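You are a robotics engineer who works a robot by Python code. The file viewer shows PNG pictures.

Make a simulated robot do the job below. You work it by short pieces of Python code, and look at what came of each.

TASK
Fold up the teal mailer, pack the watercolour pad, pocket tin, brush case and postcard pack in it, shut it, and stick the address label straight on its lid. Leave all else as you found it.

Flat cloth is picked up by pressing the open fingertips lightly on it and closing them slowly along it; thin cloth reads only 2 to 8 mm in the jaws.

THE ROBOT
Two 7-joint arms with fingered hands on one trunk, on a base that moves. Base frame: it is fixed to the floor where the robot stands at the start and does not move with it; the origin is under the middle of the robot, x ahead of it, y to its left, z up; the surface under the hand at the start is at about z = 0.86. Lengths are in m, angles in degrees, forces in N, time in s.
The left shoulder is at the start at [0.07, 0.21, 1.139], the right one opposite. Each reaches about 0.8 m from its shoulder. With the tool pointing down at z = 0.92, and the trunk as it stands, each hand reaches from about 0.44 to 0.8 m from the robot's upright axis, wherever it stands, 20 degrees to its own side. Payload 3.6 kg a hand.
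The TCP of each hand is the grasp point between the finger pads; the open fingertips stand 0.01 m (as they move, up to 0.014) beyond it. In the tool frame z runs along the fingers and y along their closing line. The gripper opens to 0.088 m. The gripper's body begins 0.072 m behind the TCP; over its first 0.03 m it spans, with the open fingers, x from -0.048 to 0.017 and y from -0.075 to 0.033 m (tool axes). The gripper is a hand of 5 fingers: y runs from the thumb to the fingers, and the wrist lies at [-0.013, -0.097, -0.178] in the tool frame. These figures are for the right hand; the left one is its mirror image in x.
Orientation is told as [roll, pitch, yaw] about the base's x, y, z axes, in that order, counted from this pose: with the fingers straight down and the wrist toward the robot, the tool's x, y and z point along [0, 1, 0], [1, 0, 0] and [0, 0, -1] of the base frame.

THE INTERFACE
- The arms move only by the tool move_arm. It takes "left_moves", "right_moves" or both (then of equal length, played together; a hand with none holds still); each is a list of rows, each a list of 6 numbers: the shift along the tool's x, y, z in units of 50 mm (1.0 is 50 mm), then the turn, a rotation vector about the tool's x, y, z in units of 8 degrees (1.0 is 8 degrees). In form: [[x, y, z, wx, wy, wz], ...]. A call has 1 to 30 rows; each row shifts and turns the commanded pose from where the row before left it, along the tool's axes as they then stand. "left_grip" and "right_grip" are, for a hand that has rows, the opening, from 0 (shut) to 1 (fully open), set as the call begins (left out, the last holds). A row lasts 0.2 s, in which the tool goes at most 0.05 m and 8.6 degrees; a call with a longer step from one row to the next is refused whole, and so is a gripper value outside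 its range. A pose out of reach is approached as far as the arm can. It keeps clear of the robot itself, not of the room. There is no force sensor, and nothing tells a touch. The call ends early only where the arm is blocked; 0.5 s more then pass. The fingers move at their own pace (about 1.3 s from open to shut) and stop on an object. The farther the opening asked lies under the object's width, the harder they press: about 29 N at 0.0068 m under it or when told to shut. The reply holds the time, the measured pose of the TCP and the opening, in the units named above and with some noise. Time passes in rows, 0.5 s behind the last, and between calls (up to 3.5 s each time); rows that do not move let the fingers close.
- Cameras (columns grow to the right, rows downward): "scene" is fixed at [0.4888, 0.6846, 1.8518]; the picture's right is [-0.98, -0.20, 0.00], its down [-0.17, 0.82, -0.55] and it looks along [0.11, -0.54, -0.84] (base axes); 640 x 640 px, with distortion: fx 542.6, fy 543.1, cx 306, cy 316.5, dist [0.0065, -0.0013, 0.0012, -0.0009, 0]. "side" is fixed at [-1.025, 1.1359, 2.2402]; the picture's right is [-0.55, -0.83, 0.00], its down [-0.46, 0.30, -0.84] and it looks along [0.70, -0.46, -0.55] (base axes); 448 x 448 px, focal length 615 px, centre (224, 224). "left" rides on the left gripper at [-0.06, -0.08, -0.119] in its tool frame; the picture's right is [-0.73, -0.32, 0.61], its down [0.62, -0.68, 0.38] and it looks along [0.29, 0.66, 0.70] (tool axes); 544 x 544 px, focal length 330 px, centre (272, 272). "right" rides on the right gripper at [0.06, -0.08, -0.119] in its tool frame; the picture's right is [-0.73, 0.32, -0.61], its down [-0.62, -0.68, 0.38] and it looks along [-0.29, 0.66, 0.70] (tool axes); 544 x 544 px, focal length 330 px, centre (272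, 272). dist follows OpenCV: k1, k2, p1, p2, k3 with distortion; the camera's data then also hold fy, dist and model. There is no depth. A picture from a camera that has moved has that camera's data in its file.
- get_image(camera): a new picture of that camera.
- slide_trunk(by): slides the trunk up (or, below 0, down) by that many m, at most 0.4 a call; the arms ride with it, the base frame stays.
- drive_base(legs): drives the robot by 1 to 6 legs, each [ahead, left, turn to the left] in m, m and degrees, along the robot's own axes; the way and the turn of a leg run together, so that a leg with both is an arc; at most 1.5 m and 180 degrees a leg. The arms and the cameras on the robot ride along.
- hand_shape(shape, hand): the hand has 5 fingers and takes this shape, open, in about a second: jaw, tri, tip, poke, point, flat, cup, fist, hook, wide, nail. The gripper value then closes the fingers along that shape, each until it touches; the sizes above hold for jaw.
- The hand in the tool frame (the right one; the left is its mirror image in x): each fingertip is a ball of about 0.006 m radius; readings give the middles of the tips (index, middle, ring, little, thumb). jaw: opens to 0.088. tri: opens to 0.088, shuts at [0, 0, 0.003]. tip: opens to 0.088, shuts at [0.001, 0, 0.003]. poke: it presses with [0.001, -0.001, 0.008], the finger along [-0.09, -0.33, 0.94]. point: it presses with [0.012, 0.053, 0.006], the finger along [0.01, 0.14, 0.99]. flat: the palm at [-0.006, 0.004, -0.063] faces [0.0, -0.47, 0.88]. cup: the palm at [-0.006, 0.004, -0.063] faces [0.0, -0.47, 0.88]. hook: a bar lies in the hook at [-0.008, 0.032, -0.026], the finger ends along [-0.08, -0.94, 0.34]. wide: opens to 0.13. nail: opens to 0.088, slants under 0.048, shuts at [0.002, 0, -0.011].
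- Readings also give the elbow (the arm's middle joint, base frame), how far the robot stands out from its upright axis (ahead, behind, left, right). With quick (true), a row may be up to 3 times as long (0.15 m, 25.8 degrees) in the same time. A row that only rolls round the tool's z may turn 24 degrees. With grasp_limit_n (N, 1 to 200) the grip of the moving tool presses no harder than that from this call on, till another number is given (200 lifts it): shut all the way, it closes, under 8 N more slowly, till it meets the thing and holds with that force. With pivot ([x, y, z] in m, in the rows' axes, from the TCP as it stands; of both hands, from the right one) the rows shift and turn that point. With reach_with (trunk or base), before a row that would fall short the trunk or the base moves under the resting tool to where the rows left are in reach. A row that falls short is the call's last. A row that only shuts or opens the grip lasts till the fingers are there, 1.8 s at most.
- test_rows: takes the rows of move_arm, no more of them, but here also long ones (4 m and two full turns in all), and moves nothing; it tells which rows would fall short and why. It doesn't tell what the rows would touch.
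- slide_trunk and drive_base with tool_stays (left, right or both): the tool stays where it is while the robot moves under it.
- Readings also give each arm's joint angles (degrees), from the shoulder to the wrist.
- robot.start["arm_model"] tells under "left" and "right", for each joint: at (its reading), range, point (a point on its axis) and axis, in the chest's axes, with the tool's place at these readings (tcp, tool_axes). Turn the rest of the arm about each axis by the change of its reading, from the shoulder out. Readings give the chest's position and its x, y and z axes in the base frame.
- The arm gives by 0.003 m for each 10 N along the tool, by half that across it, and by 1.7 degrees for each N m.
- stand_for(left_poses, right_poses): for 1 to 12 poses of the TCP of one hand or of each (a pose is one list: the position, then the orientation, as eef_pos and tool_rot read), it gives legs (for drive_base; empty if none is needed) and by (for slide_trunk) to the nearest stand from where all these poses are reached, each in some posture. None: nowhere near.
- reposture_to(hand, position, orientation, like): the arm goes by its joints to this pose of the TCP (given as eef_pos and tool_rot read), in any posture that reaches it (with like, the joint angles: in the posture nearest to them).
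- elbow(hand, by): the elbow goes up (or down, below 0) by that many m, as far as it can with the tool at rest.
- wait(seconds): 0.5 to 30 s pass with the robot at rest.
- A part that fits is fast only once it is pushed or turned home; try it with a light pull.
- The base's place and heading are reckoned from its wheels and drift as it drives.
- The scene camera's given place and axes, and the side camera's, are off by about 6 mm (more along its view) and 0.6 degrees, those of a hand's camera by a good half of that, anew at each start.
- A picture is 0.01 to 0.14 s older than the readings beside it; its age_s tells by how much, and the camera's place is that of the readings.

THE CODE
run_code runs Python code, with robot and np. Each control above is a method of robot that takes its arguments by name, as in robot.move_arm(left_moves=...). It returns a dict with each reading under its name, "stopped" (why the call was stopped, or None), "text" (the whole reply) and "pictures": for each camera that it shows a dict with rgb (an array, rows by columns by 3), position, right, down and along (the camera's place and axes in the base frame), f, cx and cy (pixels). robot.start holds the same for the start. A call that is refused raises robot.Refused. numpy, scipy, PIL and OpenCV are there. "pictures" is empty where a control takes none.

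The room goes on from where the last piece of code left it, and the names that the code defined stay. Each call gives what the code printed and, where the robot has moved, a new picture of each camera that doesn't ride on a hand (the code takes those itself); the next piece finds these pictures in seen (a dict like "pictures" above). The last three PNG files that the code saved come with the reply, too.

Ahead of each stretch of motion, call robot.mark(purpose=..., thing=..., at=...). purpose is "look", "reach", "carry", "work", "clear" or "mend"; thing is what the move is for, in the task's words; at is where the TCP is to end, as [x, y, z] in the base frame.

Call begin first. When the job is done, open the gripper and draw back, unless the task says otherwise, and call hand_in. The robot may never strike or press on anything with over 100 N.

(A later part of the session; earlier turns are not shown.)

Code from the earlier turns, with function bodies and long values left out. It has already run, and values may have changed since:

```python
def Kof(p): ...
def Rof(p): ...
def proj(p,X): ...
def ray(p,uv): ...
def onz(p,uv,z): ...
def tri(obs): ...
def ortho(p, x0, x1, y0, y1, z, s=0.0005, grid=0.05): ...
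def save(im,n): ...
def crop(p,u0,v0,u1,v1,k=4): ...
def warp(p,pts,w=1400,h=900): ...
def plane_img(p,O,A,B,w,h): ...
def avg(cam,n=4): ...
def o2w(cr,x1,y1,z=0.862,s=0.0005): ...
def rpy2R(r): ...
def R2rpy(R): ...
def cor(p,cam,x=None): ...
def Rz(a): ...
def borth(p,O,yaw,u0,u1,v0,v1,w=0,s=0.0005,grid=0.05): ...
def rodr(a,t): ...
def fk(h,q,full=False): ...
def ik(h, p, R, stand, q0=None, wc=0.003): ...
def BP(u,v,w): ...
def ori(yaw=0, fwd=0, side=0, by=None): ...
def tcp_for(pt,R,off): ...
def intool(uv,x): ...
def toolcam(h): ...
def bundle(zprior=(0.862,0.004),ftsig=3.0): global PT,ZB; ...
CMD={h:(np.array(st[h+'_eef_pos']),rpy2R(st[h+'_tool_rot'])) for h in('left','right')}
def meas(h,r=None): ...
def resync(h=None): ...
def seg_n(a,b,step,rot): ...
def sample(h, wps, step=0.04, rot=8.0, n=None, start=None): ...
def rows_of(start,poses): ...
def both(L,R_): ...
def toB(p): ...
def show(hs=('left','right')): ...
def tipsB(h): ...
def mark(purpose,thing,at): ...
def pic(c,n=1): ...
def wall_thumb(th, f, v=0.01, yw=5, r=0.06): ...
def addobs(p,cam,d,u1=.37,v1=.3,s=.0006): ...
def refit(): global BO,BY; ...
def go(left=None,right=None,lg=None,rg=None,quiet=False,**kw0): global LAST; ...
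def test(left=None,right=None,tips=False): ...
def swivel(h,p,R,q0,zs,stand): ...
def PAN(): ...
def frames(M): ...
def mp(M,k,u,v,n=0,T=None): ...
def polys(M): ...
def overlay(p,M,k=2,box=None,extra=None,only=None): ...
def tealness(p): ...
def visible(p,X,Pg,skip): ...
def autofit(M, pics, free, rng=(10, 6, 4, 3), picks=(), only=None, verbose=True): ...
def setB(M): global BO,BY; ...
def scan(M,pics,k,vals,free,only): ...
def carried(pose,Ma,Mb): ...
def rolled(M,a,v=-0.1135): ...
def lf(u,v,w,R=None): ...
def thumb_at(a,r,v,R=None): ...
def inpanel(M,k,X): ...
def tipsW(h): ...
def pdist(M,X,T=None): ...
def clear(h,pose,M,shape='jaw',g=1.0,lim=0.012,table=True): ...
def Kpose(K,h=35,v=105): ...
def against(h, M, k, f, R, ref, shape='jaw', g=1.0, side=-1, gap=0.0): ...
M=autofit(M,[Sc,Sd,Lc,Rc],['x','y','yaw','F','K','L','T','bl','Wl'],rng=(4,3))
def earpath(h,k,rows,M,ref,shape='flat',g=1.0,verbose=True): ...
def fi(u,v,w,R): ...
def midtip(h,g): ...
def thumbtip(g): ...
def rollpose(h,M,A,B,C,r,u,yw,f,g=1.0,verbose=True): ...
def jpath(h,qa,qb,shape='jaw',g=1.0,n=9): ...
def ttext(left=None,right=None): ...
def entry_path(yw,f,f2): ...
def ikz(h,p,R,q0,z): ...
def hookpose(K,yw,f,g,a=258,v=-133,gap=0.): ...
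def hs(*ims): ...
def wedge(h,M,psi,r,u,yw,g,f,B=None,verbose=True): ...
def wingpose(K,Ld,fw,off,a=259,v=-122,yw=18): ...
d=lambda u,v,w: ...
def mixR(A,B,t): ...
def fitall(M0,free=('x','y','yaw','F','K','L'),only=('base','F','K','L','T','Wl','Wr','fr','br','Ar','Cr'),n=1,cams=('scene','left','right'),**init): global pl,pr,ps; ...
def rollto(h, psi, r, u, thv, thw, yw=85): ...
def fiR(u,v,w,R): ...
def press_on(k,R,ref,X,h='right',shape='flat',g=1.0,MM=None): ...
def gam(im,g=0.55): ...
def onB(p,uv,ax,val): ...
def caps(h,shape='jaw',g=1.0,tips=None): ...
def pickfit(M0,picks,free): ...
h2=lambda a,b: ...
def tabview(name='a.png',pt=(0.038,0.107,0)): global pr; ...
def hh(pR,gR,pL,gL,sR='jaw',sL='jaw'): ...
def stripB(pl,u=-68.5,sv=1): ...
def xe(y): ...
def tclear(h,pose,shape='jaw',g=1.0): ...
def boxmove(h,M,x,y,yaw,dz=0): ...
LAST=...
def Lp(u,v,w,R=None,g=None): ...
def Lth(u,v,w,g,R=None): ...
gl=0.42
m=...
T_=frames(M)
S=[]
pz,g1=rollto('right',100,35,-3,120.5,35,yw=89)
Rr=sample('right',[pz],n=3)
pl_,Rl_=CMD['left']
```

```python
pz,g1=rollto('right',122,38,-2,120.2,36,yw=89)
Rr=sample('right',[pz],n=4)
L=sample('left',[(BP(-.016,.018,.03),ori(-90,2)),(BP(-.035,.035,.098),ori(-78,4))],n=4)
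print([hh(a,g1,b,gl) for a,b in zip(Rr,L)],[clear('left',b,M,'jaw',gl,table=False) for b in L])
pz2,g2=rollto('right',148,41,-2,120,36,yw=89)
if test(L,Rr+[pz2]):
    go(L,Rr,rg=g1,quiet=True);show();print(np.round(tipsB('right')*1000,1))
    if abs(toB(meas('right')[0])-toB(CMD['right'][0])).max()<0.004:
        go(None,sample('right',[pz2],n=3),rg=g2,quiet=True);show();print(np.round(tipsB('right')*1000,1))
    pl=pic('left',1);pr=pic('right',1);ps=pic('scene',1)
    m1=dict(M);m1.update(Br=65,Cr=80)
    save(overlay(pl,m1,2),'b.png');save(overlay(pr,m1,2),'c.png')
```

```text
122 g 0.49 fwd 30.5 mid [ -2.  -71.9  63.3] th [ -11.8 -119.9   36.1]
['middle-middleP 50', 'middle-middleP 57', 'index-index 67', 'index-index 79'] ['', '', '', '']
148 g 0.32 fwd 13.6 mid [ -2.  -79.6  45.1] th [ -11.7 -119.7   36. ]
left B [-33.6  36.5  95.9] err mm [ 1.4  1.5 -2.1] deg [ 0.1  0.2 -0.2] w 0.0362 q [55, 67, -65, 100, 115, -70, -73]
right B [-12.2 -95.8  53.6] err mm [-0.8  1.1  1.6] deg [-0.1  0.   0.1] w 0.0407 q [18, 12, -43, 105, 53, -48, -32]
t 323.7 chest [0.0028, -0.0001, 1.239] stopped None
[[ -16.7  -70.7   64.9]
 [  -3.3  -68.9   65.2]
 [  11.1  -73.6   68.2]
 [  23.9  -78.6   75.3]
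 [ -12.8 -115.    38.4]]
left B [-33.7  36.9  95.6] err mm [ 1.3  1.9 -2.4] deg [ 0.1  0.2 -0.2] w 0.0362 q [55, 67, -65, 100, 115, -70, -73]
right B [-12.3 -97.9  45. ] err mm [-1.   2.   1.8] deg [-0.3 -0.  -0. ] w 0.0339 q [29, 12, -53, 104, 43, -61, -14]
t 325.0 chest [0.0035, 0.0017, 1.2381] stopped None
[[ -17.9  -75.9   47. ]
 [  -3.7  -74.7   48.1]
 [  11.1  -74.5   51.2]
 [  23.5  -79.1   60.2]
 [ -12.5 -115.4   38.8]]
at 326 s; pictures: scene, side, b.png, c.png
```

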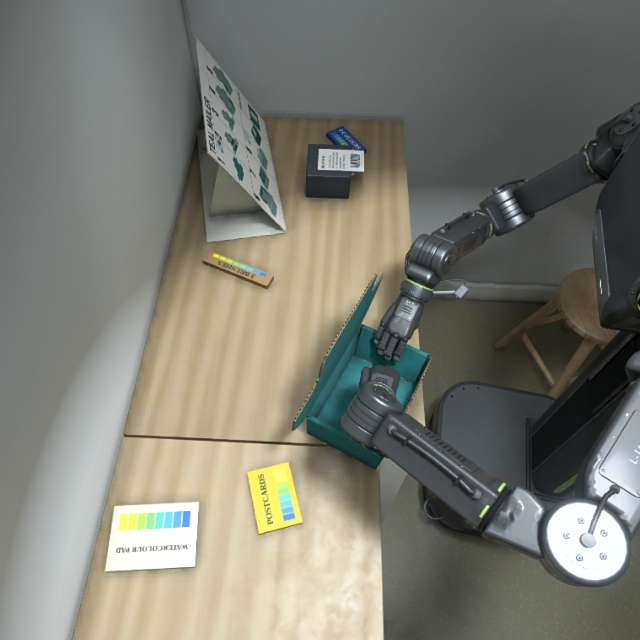

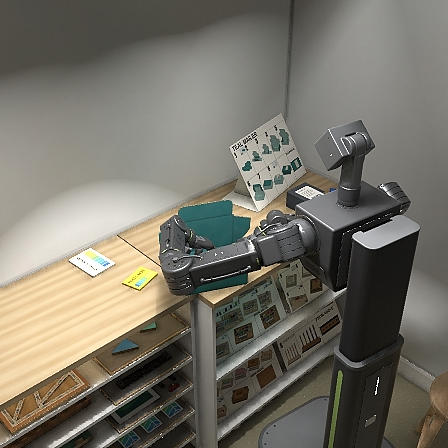

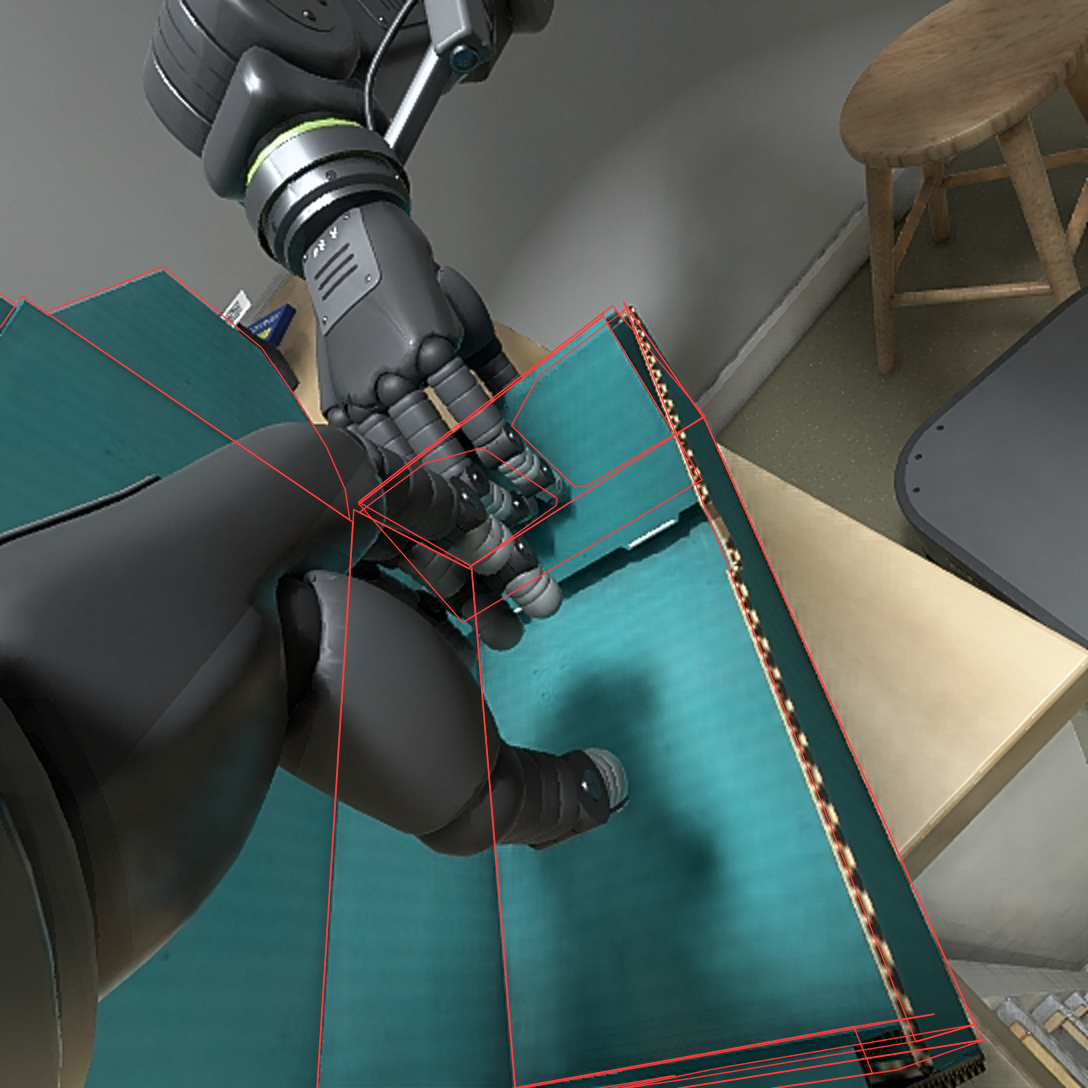

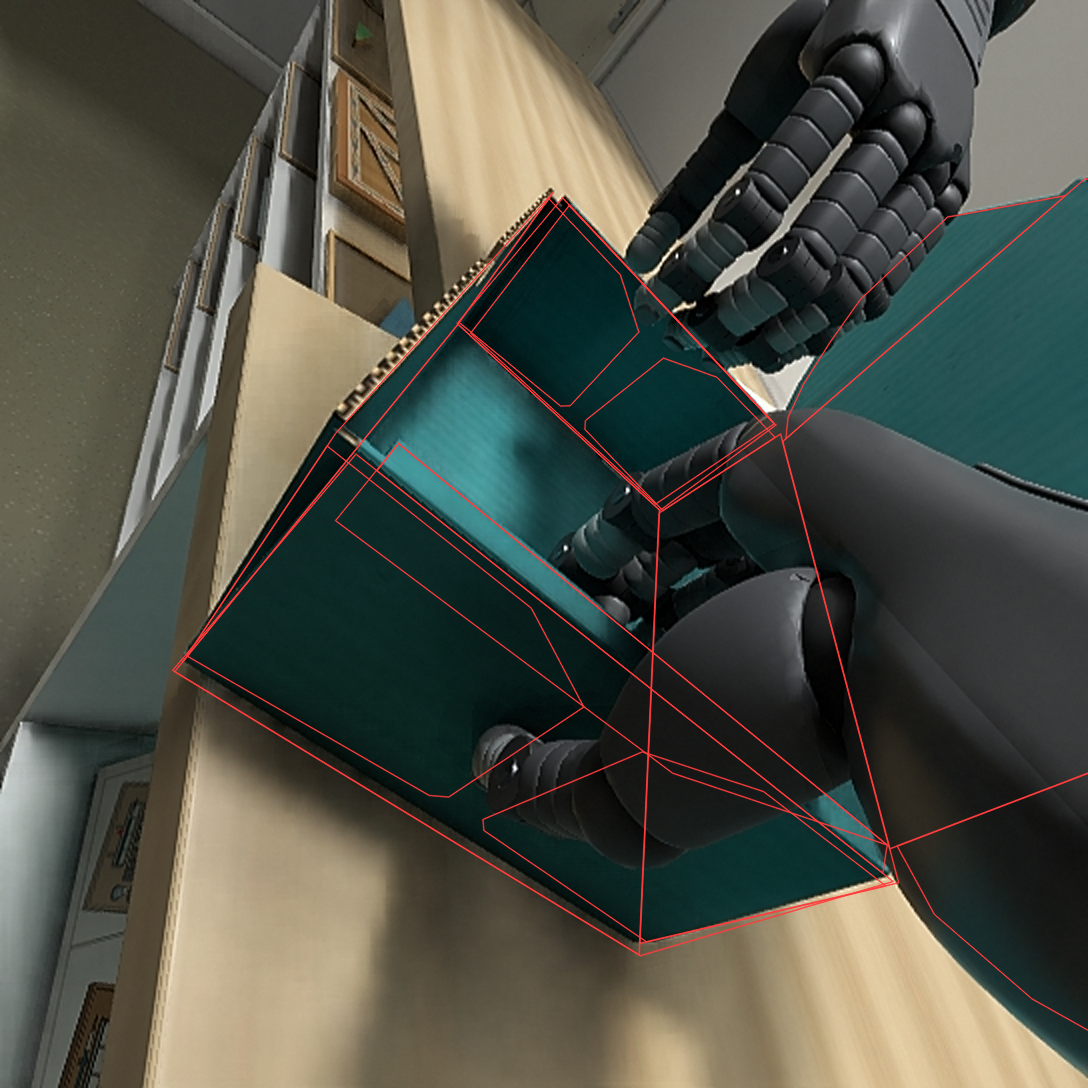

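```python
M['x']+=d(0,0.004,0)[0];M['y']+=d(0,0.004,0)[1];setB(M)
pT=BP(-0.011,-0.1075,0.034)
Rr=sample('right',[(pT,ori(90,2))],n=4)
if test(None,Rr):
    go(None,Rr+[Rr[-1]],rg=0.0,quiet=True,grasp_limit_n=24);show();print(np.round(tipsB('right')*1000,1))
    pl=pic('left',3);pr=pic('right',3);ps=pic('scene',2)
    m1=dict(M);m1.update(Ar=90,Br=70,Cr=108)
    m=autofit(m1,[ps,pl,pr],['x','y','yaw','F','K','L'],rng=(5,3),only=['base','F','K','L','T','Wl','Wr','Ar'])
    save(overlay(pl,m,2),'b.png');save(crop(pr,0,0,544,544,2),'c.png');save(gam(crop(pl,230,130,380,300,6),.6),'a.png')
```

```text
left B [-34.1  32.7  95.6] err mm [ 0.9  1.7 -2.4] deg [ 0.1  0.2 -0.2] w 0.0362 q [55, 66, -65, 100, 115, -69, -73]
right B [ -10.9 -103.2   40.8] err mm [0.1 4.3 6.8] deg [ 0.6 -0.7  0.2] w 0.018 q [39, 11, -60, 100, 45, -68, -7]
t 327.5 chest [0.002, 0.0024, 1.239] stopped None
[[ -14.8  -88.2   39.7]
 [  -1.2  -87.2   38.6]
 [  12.   -86.9   43.3]
 [  24.7  -91.1   52. ]
 [ -10.3 -112.9   39.9]]
{'x': np.float64(0.4657), 'y': np.float64(0.2156), 'yaw': np.float64(-16.7), 'F': np.float64(85.4), 'K': np.float64(86.9), 'L': np.float64(9.5)} n {'base': 74, 'F': 112, 'K': 1, 'L': 58, 'T': 29, 'Wl': 19, 'Wr': 12, 'Ar': 44} med 0.39
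at 328 s; pictures: scene, side, b.png, c.png, a.png
```

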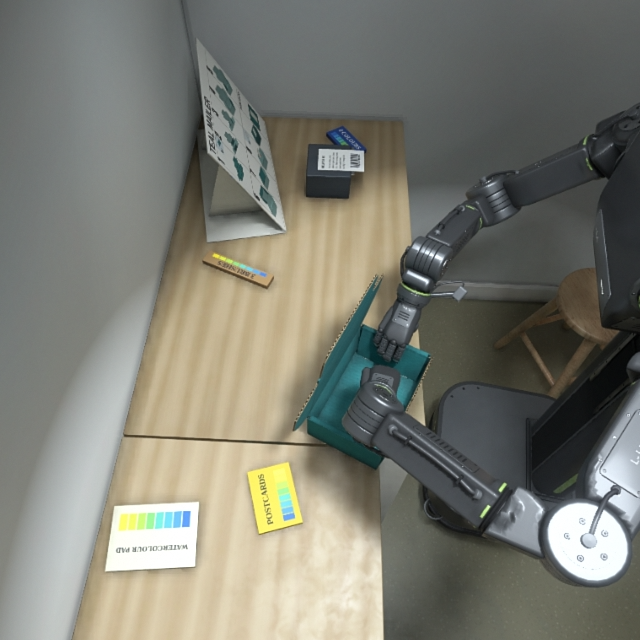

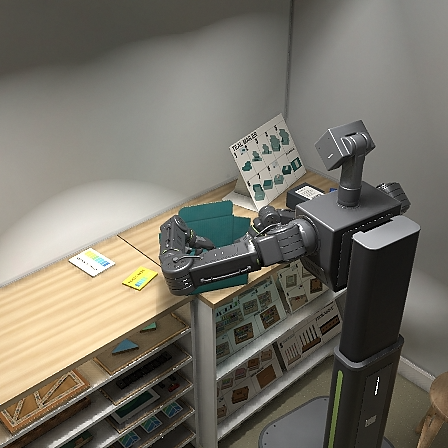

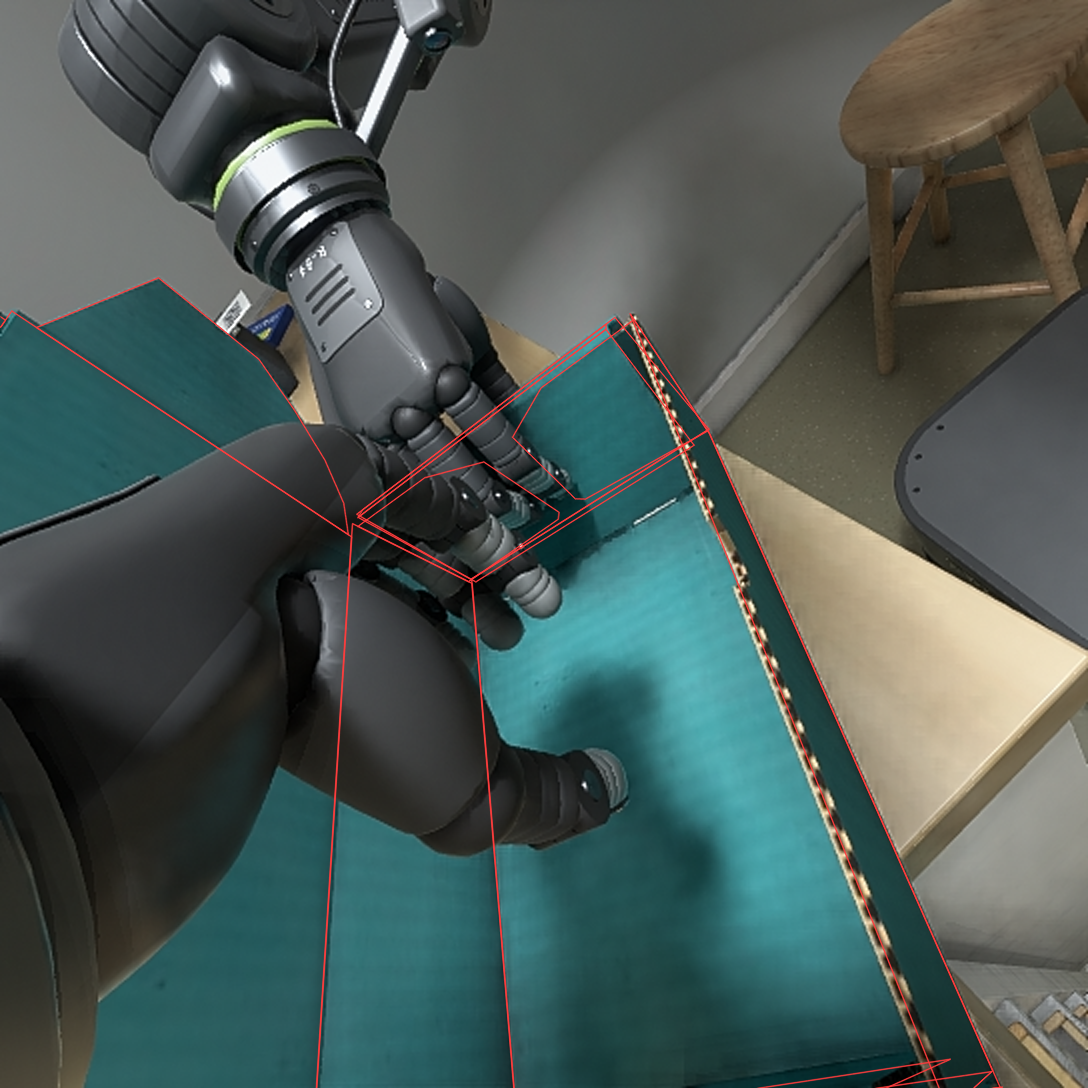

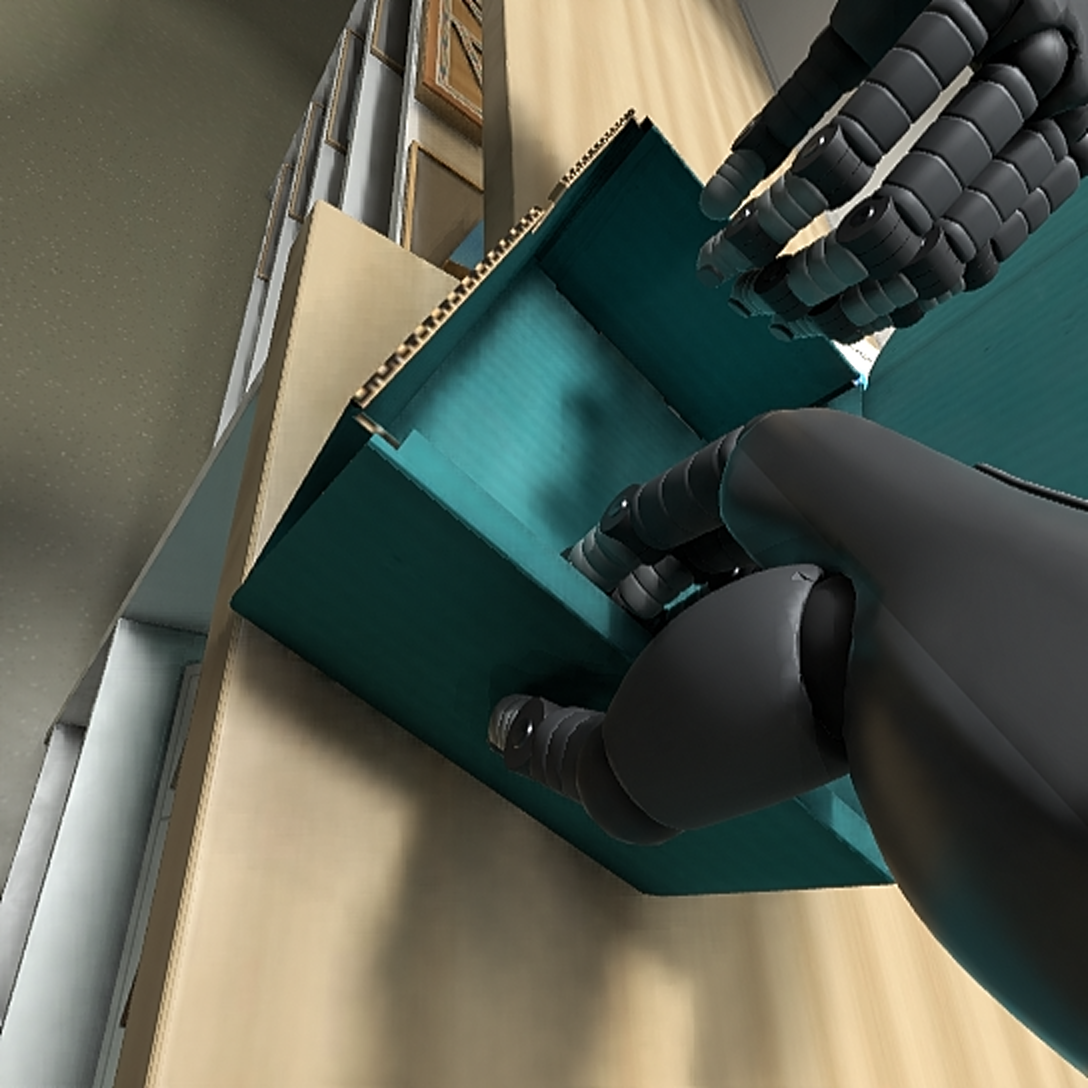

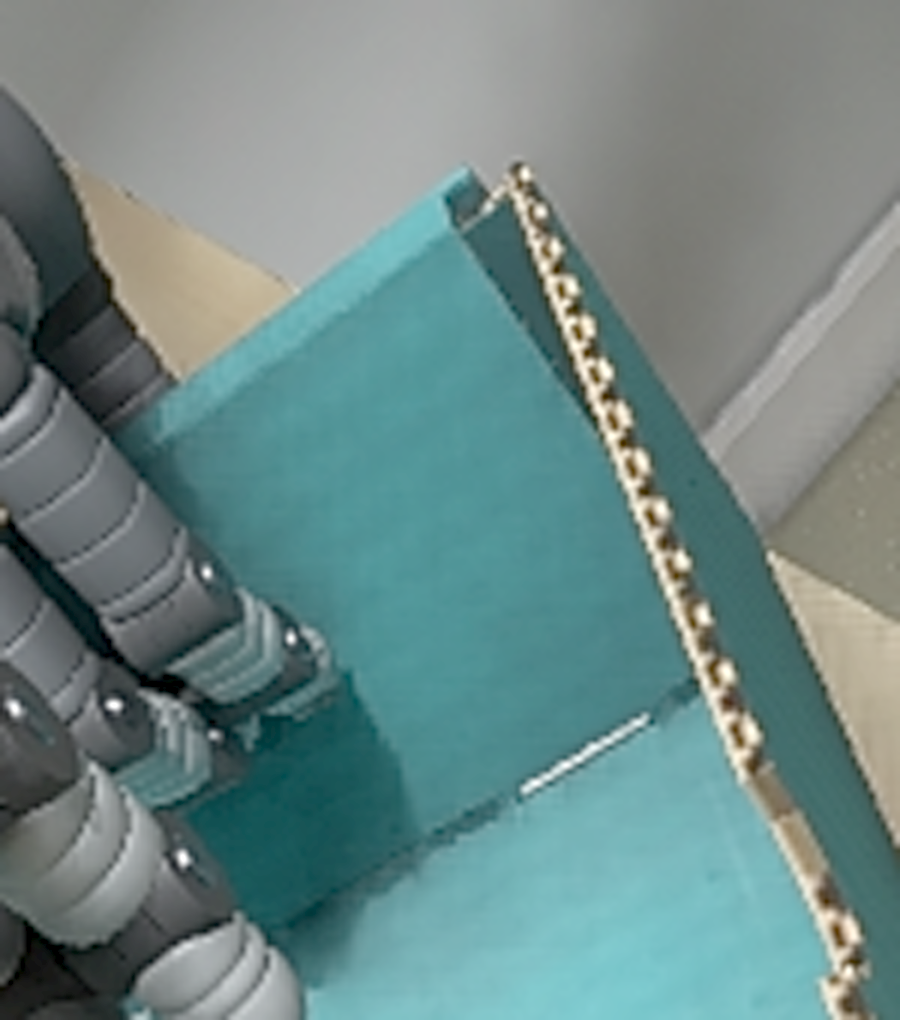

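```python
pa,Ra=meas('right')
Rr=sample('right',[(pa+d(0,-0.001,0.0005),CMD['right'][1])],n=3)
go(None,Rr+[Rr[-1]],quiet=True);show();print(np.round(tipsB('right')*1000,1))
pl=pic('left',3);pr=pic('right',3);ps=pic('scene',2)
save(crop(pr,0,0,544,544,2),'c.png');save(gam(crop(pl,230,130,380,300,6),.6),'a.png')
```

```text
left B [-33.5  32.7  95.7] err mm [ 1.5  1.7 -2.3] deg [ 0.1  0.2 -0.2] w 0.0362 q [55, 67, -65, 100, 115, -70, -73]
right B [ -11.  -103.    42.8] err mm [-0.2  1.3  1.5] deg [ 0.2 -0.5  0.3] w 0.0165 q [43, 12, -64, 100, 47, -66, -4]
t 328.6 chest [0.0019, 0.0015, 1.2385] stopped None
[[ -17.2  -88.1   40.7]
 [  -1.8  -88.    41.1]
 [  12.3  -87.3   42.8]
 [  24.9  -90.1   54.2]
 [ -11.5 -113.3   41.5]]
at 329 s; pictures: scene, side, c.png, a.png
```

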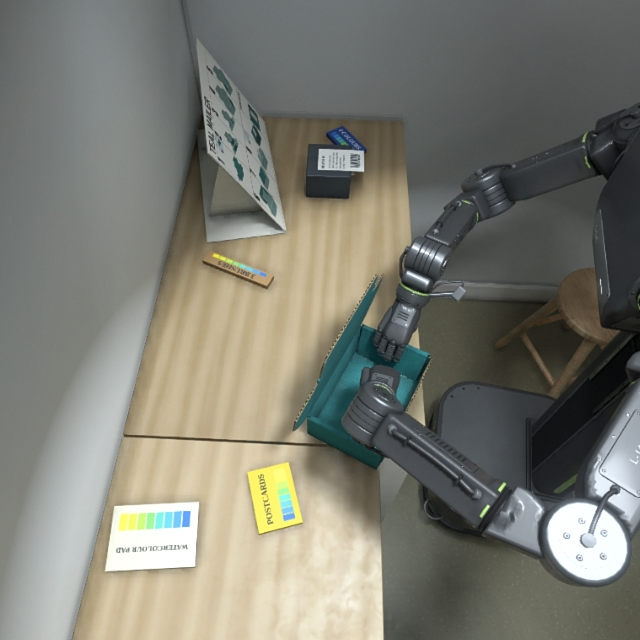

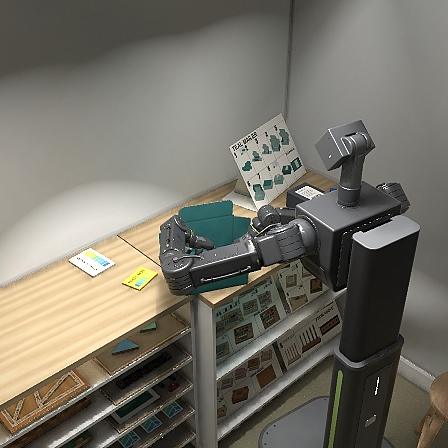

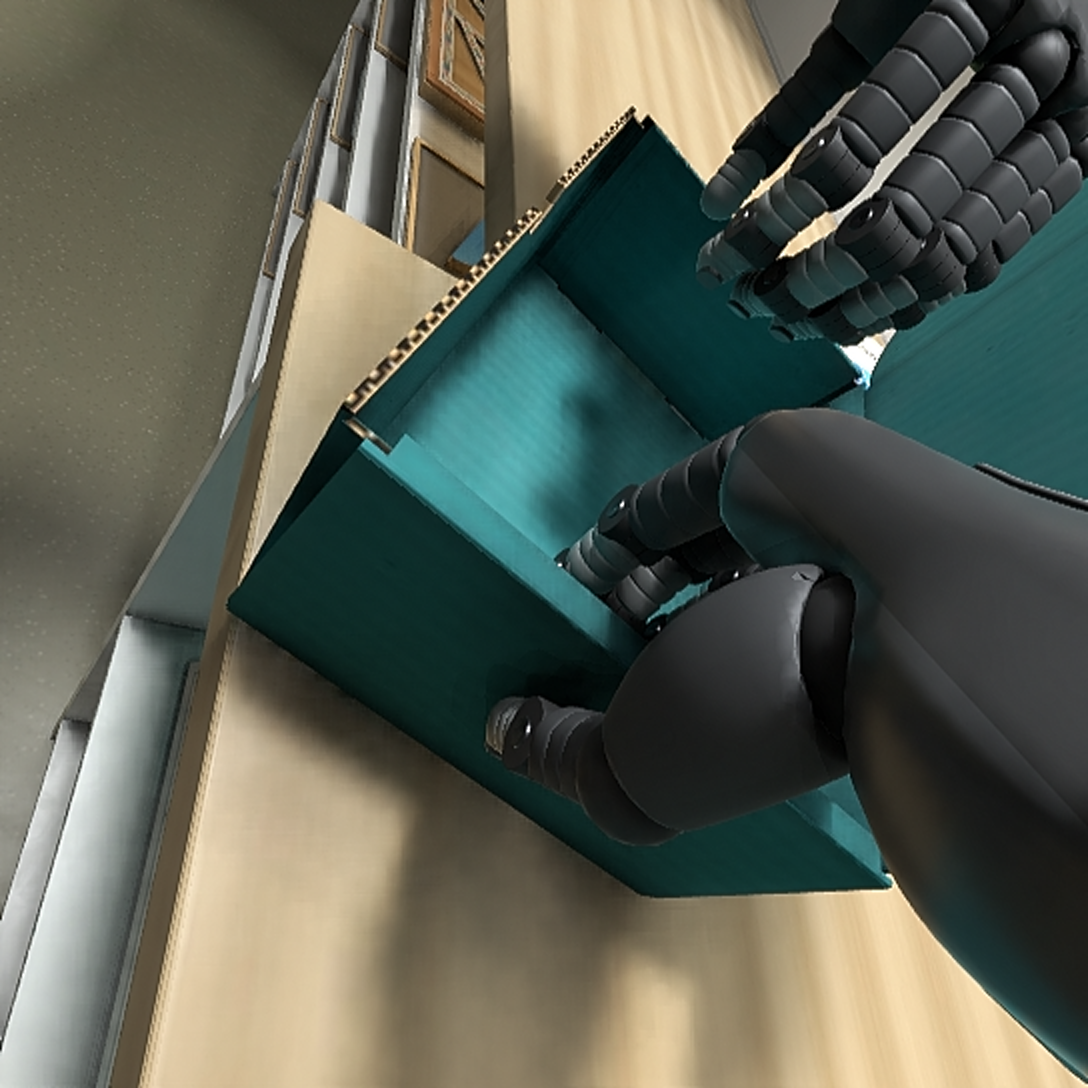

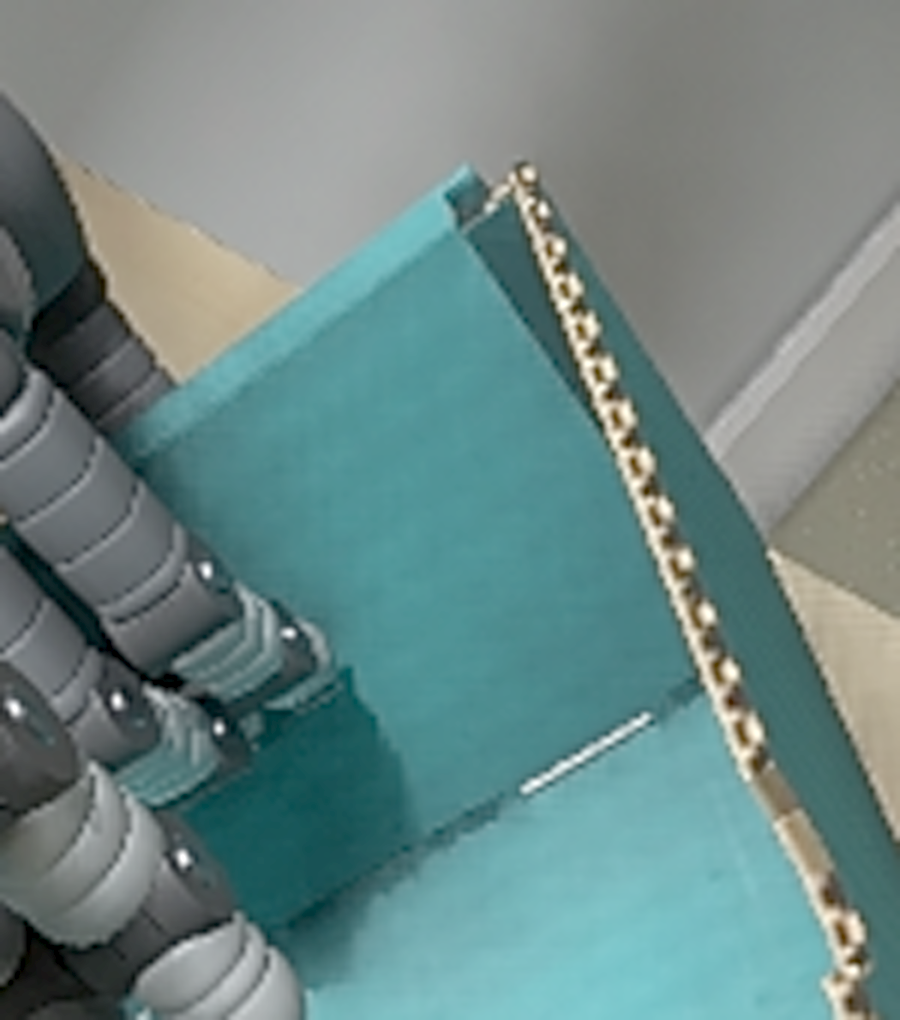

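```python
m=autofit(m,[ps,pl,pr],['x','y','yaw','F','K','L','Ar'],rng=(4,3),only=['base','F','K','L','T','Wl','Wr','Ar'])
M.update(m);setB(M);print(np.round(tipsB('right')*1000,1))
c=lambda x,y:np.array([230+(x+.5)/6-.5,130+(y+.5)/6-.5])
for nm,q in [('tab a',c(521,799)),('tab b',c(654,719))]: print(nm,onB(pl,q,2,0.0))
for nm,q in [('A top corner',c(466,165)),('hinge C',c(446,222))]: print(nm,onB(pl,q,0,-68.5))
save(gam(crop(pr,160,185,240,265,12),.7),'a.png');save(gam(crop(pl,290,145,330,185,24),.7),'b.png');save(gam(crop(pl,300,230,360,280,16),.7),'c.png')
```

```text
{'x': np.float64(0.4661), 'y': np.float64(0.2163), 'yaw': np.float64(-16.8), 'F': np.float64(86.4), 'K': np.float64(87.1), 'L': np.float64(9.2), 'Ar': np.float64(89.5)} n {'base': 74, 'F': 106, 'K': 2, 'L': 59, 'T': 30, 'Wl': 19, 'Wr': 12, 'Ar': 44} med 0.28
[[ -17.4  -93.6   40.7]
 [  -2.   -93.4   41.1]
 [  12.1  -92.7   42.8]
 [  24.7  -95.5   54.2]
 [ -11.6 -118.8   41.5]]
tab a [-2.50798181e+01 -8.73971069e+01 -2.77555756e-14]
tab b [-48.18602799 -87.65281336   0.        ]
A top corner [ -68.5        -135.58037587   61.80430606]
hinge C [ -68.5        -104.20187361   77.62265752]
at 329 s; pictures: a.png, b.png, c.png
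```

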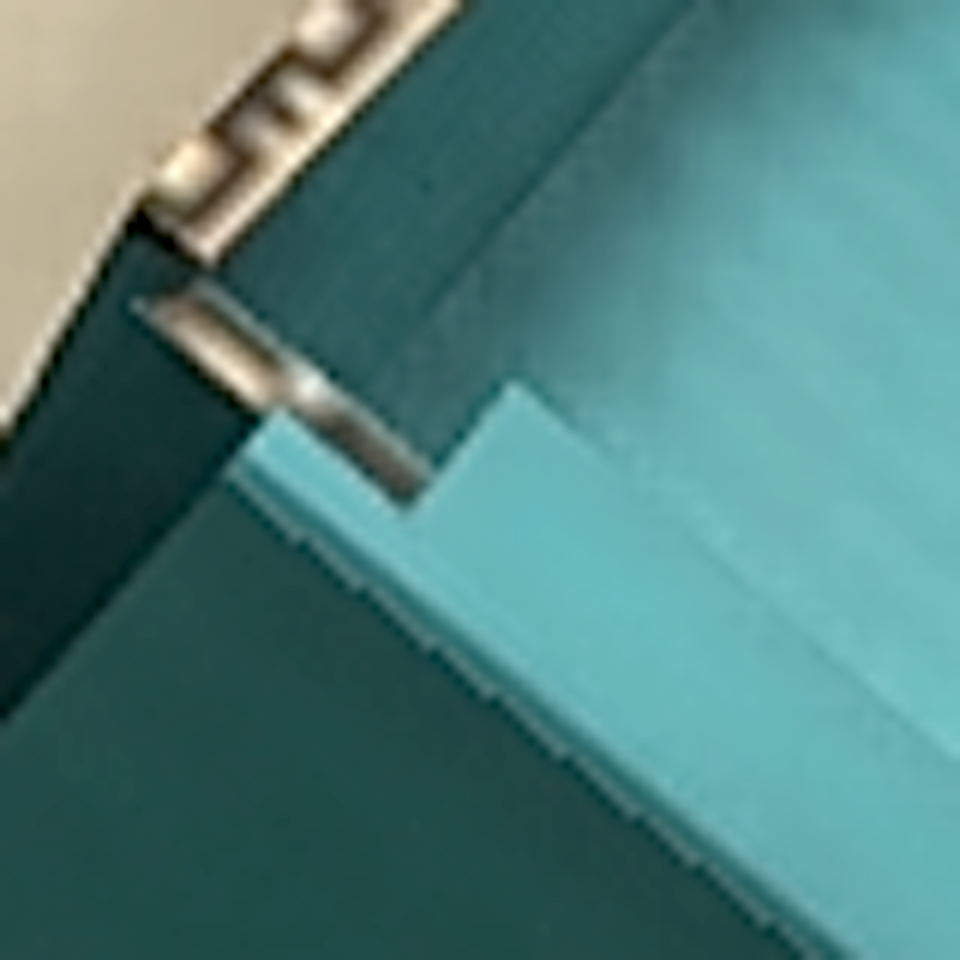

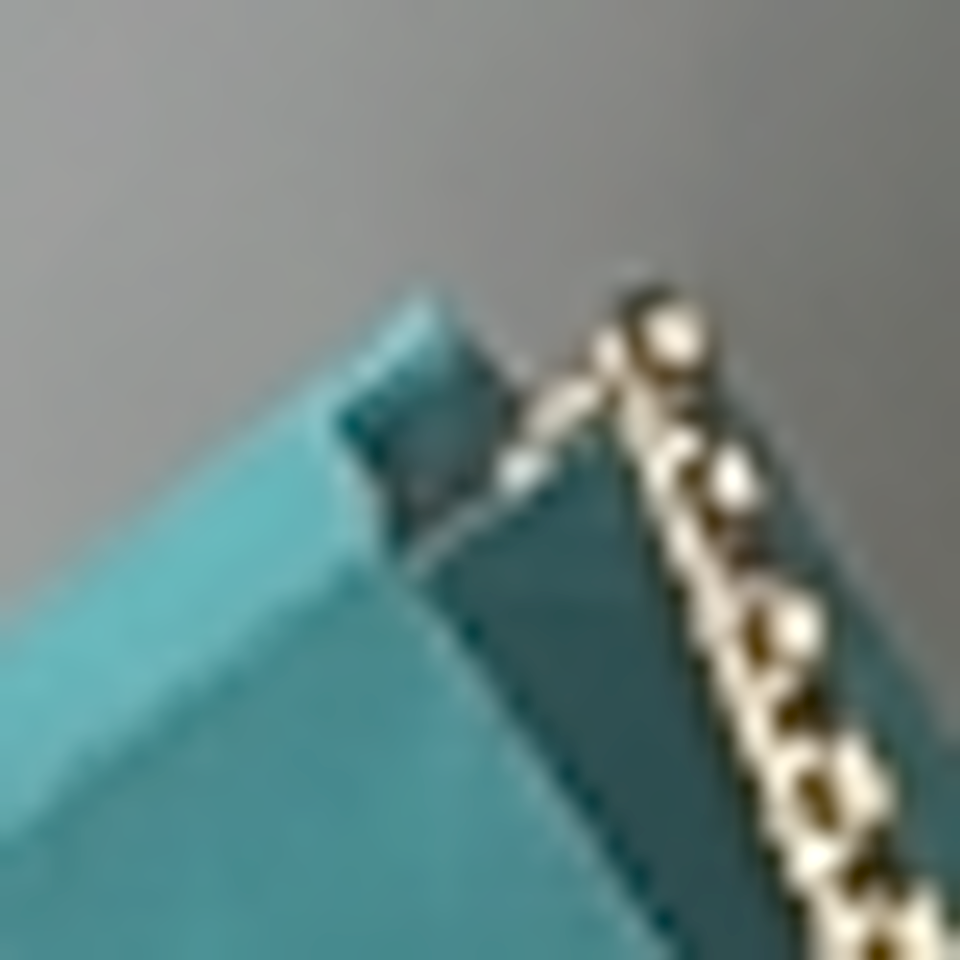

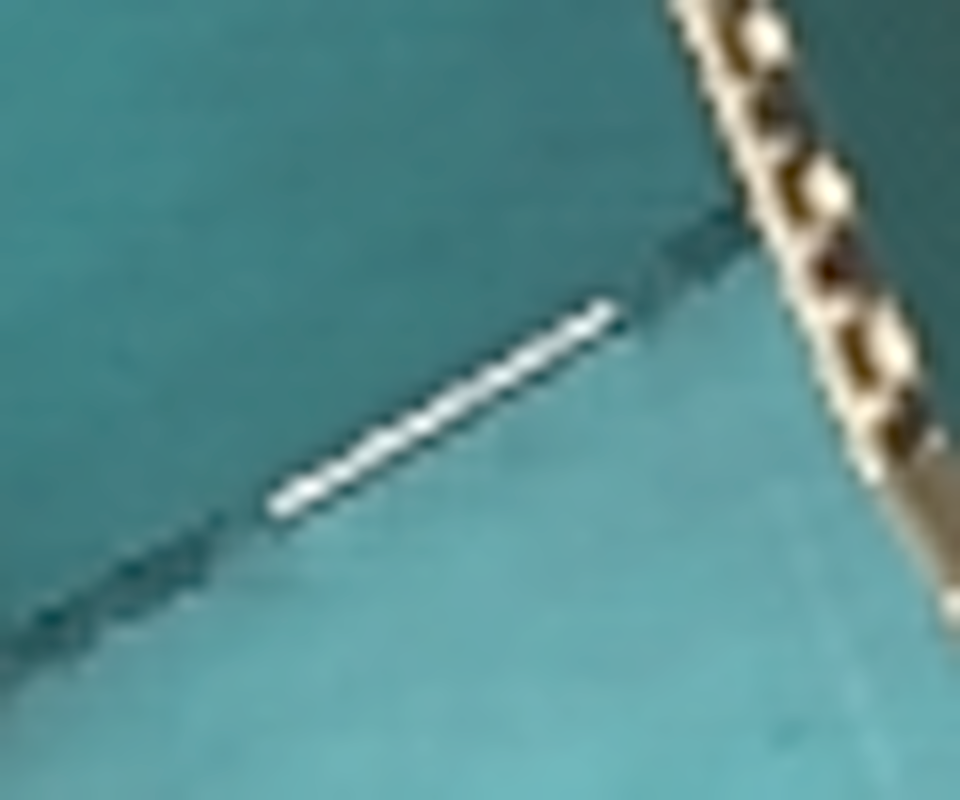

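```python
def stripB2(p,u=-68.5,sv=-1):
    for B in (50,60,70,80,90,100,110):
        b=np.radians(B);n=np.array([0,sv*np.cos(b),np.sin(b)]);dr=np.array([0,-sv*np.sin(b),np.cos(b)])
        P0=np.array([u,sv*113.5,74.3])+1.2*n;P1=P0+6.3*dr
        v=proj(p,BP(*P1/1e3))-proj(p,BP(*P0/1e3));print(B,np.round(v,1),'ang %.0f'%np.degrees(np.arctan2(v[1],v[0])),end='; ')
    print()
stripB2(pr);v=(np.array([515,382])-[410,512])/12;print('right obs',v,np.degrees(np.arctan2(v[1],v[0])))
stripB2(pl);v=(np.array([372,555])-[330,405])/24;print('left obs',v,np.degrees(np.arctan2(v[1],v[0])))
for B in (60,80,100):
    m1=dict(M);m1.update(Br=B,Cr=165-B);print(B,np.round(toB(mp(m1,'Cr',-38,-271,0))*1000,1),np.round(toB(mp(m1,'Cr',-38,-195.3,0))*1000,1))
```

```text
50 [ 12.9 -15.1] ang -49; 60 [ 12.4 -14.7] ang -50; 70 [ 11.5 -13.8] ang -50; 80 [ 10.3 -12.6] ang -51; 90 [  8.8 -11. ] ang -51; 100 [ 7.1 -9.2] ang -52; 110 [ 5.2 -7. ] ang -54; 
right obs [  8.75       -10.83333333] -51.0724564072077
50 [-1.8  0.1] ang 178; 60 [-1.   1.4] ang 126; 70 [-0.1  2.6] ang 92; 80 [0.8 3.8] ang 78; 90 [1.7 4.8] ang 71; 100 [2.5 5.7] ang 66; 110 [3.2 6.5] ang 63; 
left obs [1.75 6.25] 74.35775354279127
60 [-38.  -88.5   4.8] [ -38.  -108.7   77.8]
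80 [-38.  -87.7   2.8] [ -38.  -108.    75.7]
100 [-38.  -87.7   0.6] [ -38.  -107.9   73.6]
at 329 s; pictures: none, as the robot has not moved
```

```python
Rn=ori(90,-7)
g=0.27
p1=tcp_for(BP(-.0115,-.1192,.0185),Rn,thumbtip(g))
m1=dict(M);m1.update(Br=92,Cr=70)
print(np.round(toB(p1+Rn@midtip('right',g))*1000,1),clear('right',(p1,Rn),m1,'jaw',g,lim=.008,table=False),hh((p1,Rn),g,meas('left'),gl))
p2=tcp_for(BP(-.0115,-.1192,.0185),Rn,thumbtip(0.09))
print(clear('right',(p2,Rn),m1,'jaw',0.09,lim=.008,table=False))
pa,Ra=CMD['right']
R1=sample('right',[(pa+d(0,0.003,0),Ra,0.003),(p1,Rn,0.008)])
R2=sample('right',[(p2,Rn)],n=3,start=R1[-1])
if test(None,R1+R2):
    mark('work','teal mailer side wall',p2)
    go(None,R1,rg=g,quiet=True);show(['right']);print(np.round(tipsB('right')*1000,1))
    go(None,R2+[R2[-1]]*2,rg=0.0,quiet=True,grasp_limit_n=200);show(['right']);print(np.round(tipsB('right')*1000,1))
    pl=pic('left',3);pr=pic('right',3);ps=pic('scene',2)
    save(crop(pr,0,0,544,544,2),'c.png');save(gam(crop(pl,230,130,380,300,6),.6),'a.png')
```

```text
[ -2.5 -83.   13.5] base:middle 7, fr:thumb 1, Ar:thumb -2, Br:thenar 2, Cr:index -3 palm-index 64
br:ring 5, fr:thumb 1, Ar:thumb -2, Br:thenar 8, Cr:ring -7
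right B [-13.4 -99.6  18.2] err mm [-1.9  0.8 -0.5] deg [-0.1 -0.1  0. ] w 0.026 q [50, 8, -72, 91, 49, -69, 0]
t 329.9 chest [0.0032, 0.0004, 1.2396] stopped None
[[ -19.   -82.4   13. ]
 [  -4.9  -81.2   13.1]
 [   9.   -83.    16.2]
 [  22.9  -82.6   27.3]
 [ -13.6 -115.5   18. ]]
right B [ -11.9 -107.2   19.3] err mm [-0.4  0.8 -0.7] deg [-0.2 -0.3 -0. ] w 0.0125 q [53, 10, -76, 93, 51, -66, 3]
t 332.0 chest [0.0039, 0.0019, 1.2387] stopped None
[[ -19.3  -94.9   15.5]
 [  -2.7  -97.1   16.6]
 [  10.7  -95.8   19. ]
 [  24.   -94.7   28.8]
 [ -13.4 -111.1   20.5]]
at 332 s; pictures: scene, side, c.png, a.png
```

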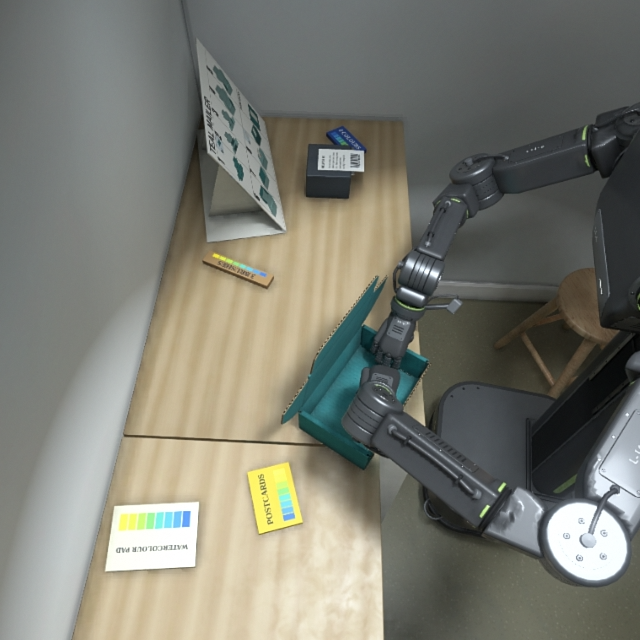

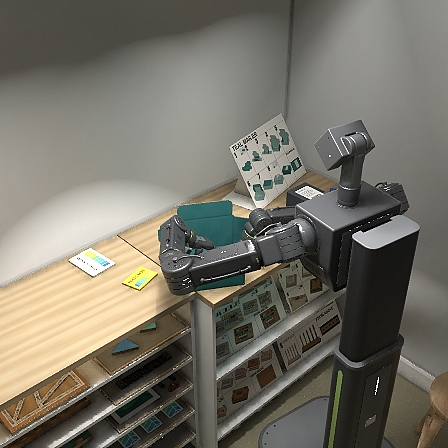

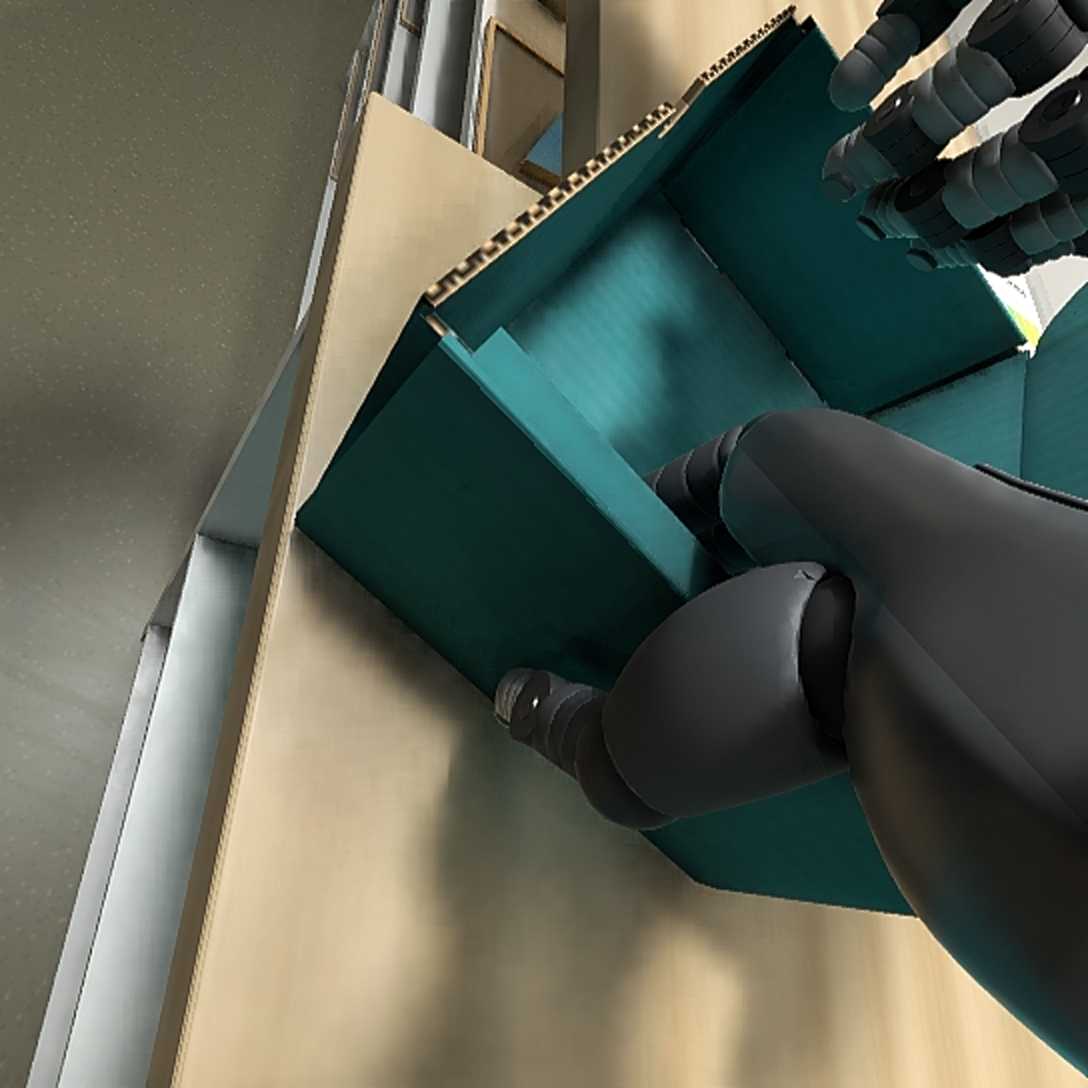

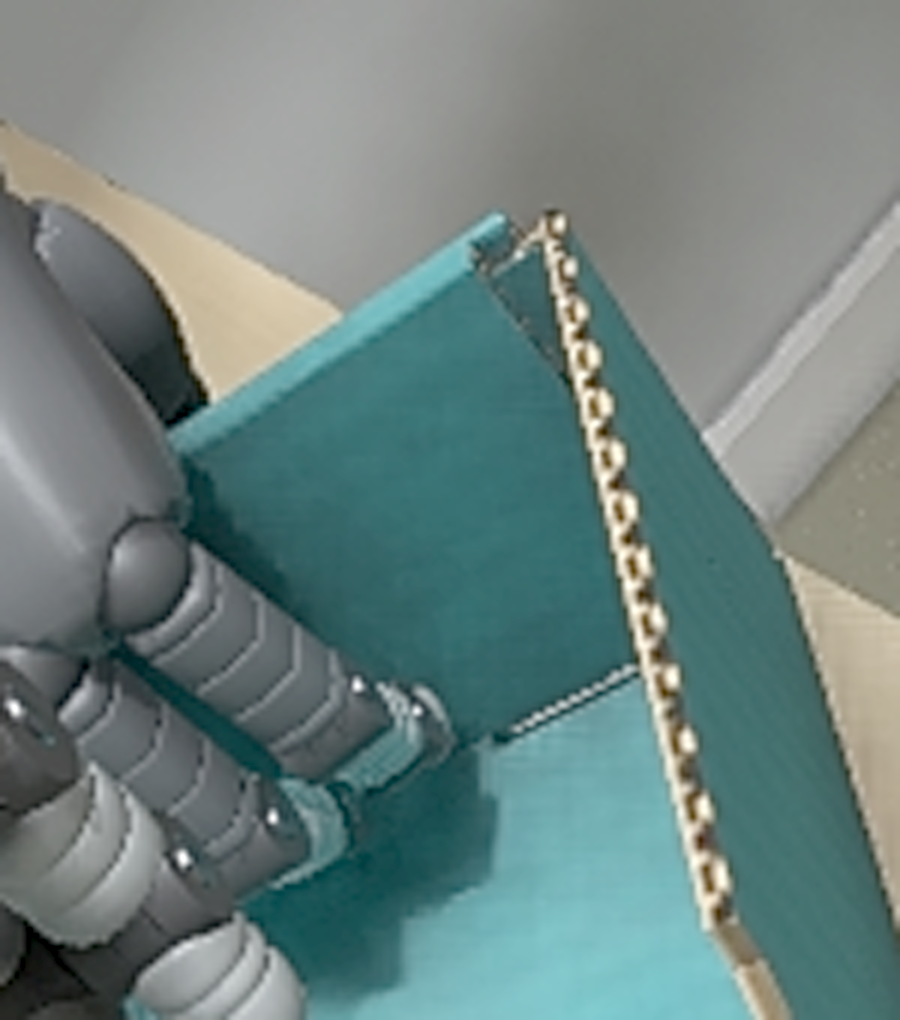

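```python
m0=dict(M);m0.update(Ar=90,Br=80,Cr=100)
picks=[(pr,'base',(-73,-114.5),h2(296,524)),(pr,'base',(73,-114.5),h2(703,884)),(pr,'F',(-147,110.5),h2(795,8)),(pl,'F',(-147,-110.5),np.array([230+552/6,130+218/6]))]
m0=pickfit(m0,picks,['x','y','yaw'])
m=autofit(m0,[ps,pl,pr],['x','y','yaw','F','K','L','Ar'],rng=(4,3),only=['base','F','K','L','T','Wl','Wr','Ar'])
M.update(m);setB(M);show();print(np.round(tipsB('right')*1000,1))
pl=pic('left',6);pr=pic('right',4)
stripB2(pr);stripB2(pl)
save(gam(crop(pr,200,135,280,215,12),.7),'a.png');save(gam(crop(pl,300,230,345,265,22),.6),'b.png');save(overlay(pl,M,2),'c.png')
```

```text
{'x': 0.4755, 'y': 0.2188, 'yaw': -21.8233} [-1.5 -0.8  0.5  0.   3.1 -2.  -2.8 -0.2]
{'x': np.float64(0.4759), 'y': np.float64(0.2181), 'yaw': np.float64(-22.1), 'F': np.float64(86.1), 'K': np.float64(87.5), 'L': np.float64(9.4), 'Ar': np.float64(89.9)} n {'base': 67, 'F': 107, 'L': 20, 'T': 33, 'Wl': 24, 'Wr': 17, 'Ar': 32} med 0.51
left B [-44.7  18.9  95.5] err mm [ 1.4  2.1 -2.5] deg [ 0.1  0.2 -0.2] w 0.0362 q [55, 67, -65, 100, 115, -69, -73]
right B [ -10.4 -113.3   19.3] err mm [-0.4  0.8 -0.7] deg [-0.2 -0.3 -0. ] w 0.0125 q [53, 10, -76, 93, 51, -66, 3]
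t 332.0 chest [0.0039, 0.0019, 1.2387] stopped None
[[ -19.  -101.7   15.5]
 [  -2.2 -102.3   16.6]
 [  11.   -99.8   19. ]
 [  24.2  -97.5   28.8]
 [ -11.5 -117.3   20.5]]
50 [ 16.4 -16.5] ang -45; 60 [ 15.9 -15.9] ang -45; 70 [ 14.8 -14.7] ang -45; 80 [ 13.4 -13.2] ang -45; 90 [ 11.5 -11.3] ang -44; 100 [ 9.4 -9.1] ang -44; 110 [ 7.  -6.6] ang -43; 
50 [-2.3  0.6] ang 165; 60 [-1.5  2. ] ang 127; 70 [-0.6  3.3] ang 101; 80 [0.3 4.5] ang 87; 90 [1.1 5.6] ang 79; 100 [2.  6.5] ang 73; 110 [2.7 7.2] ang 69;
at 332 s; pictures: a.png, b.png, c.png
```

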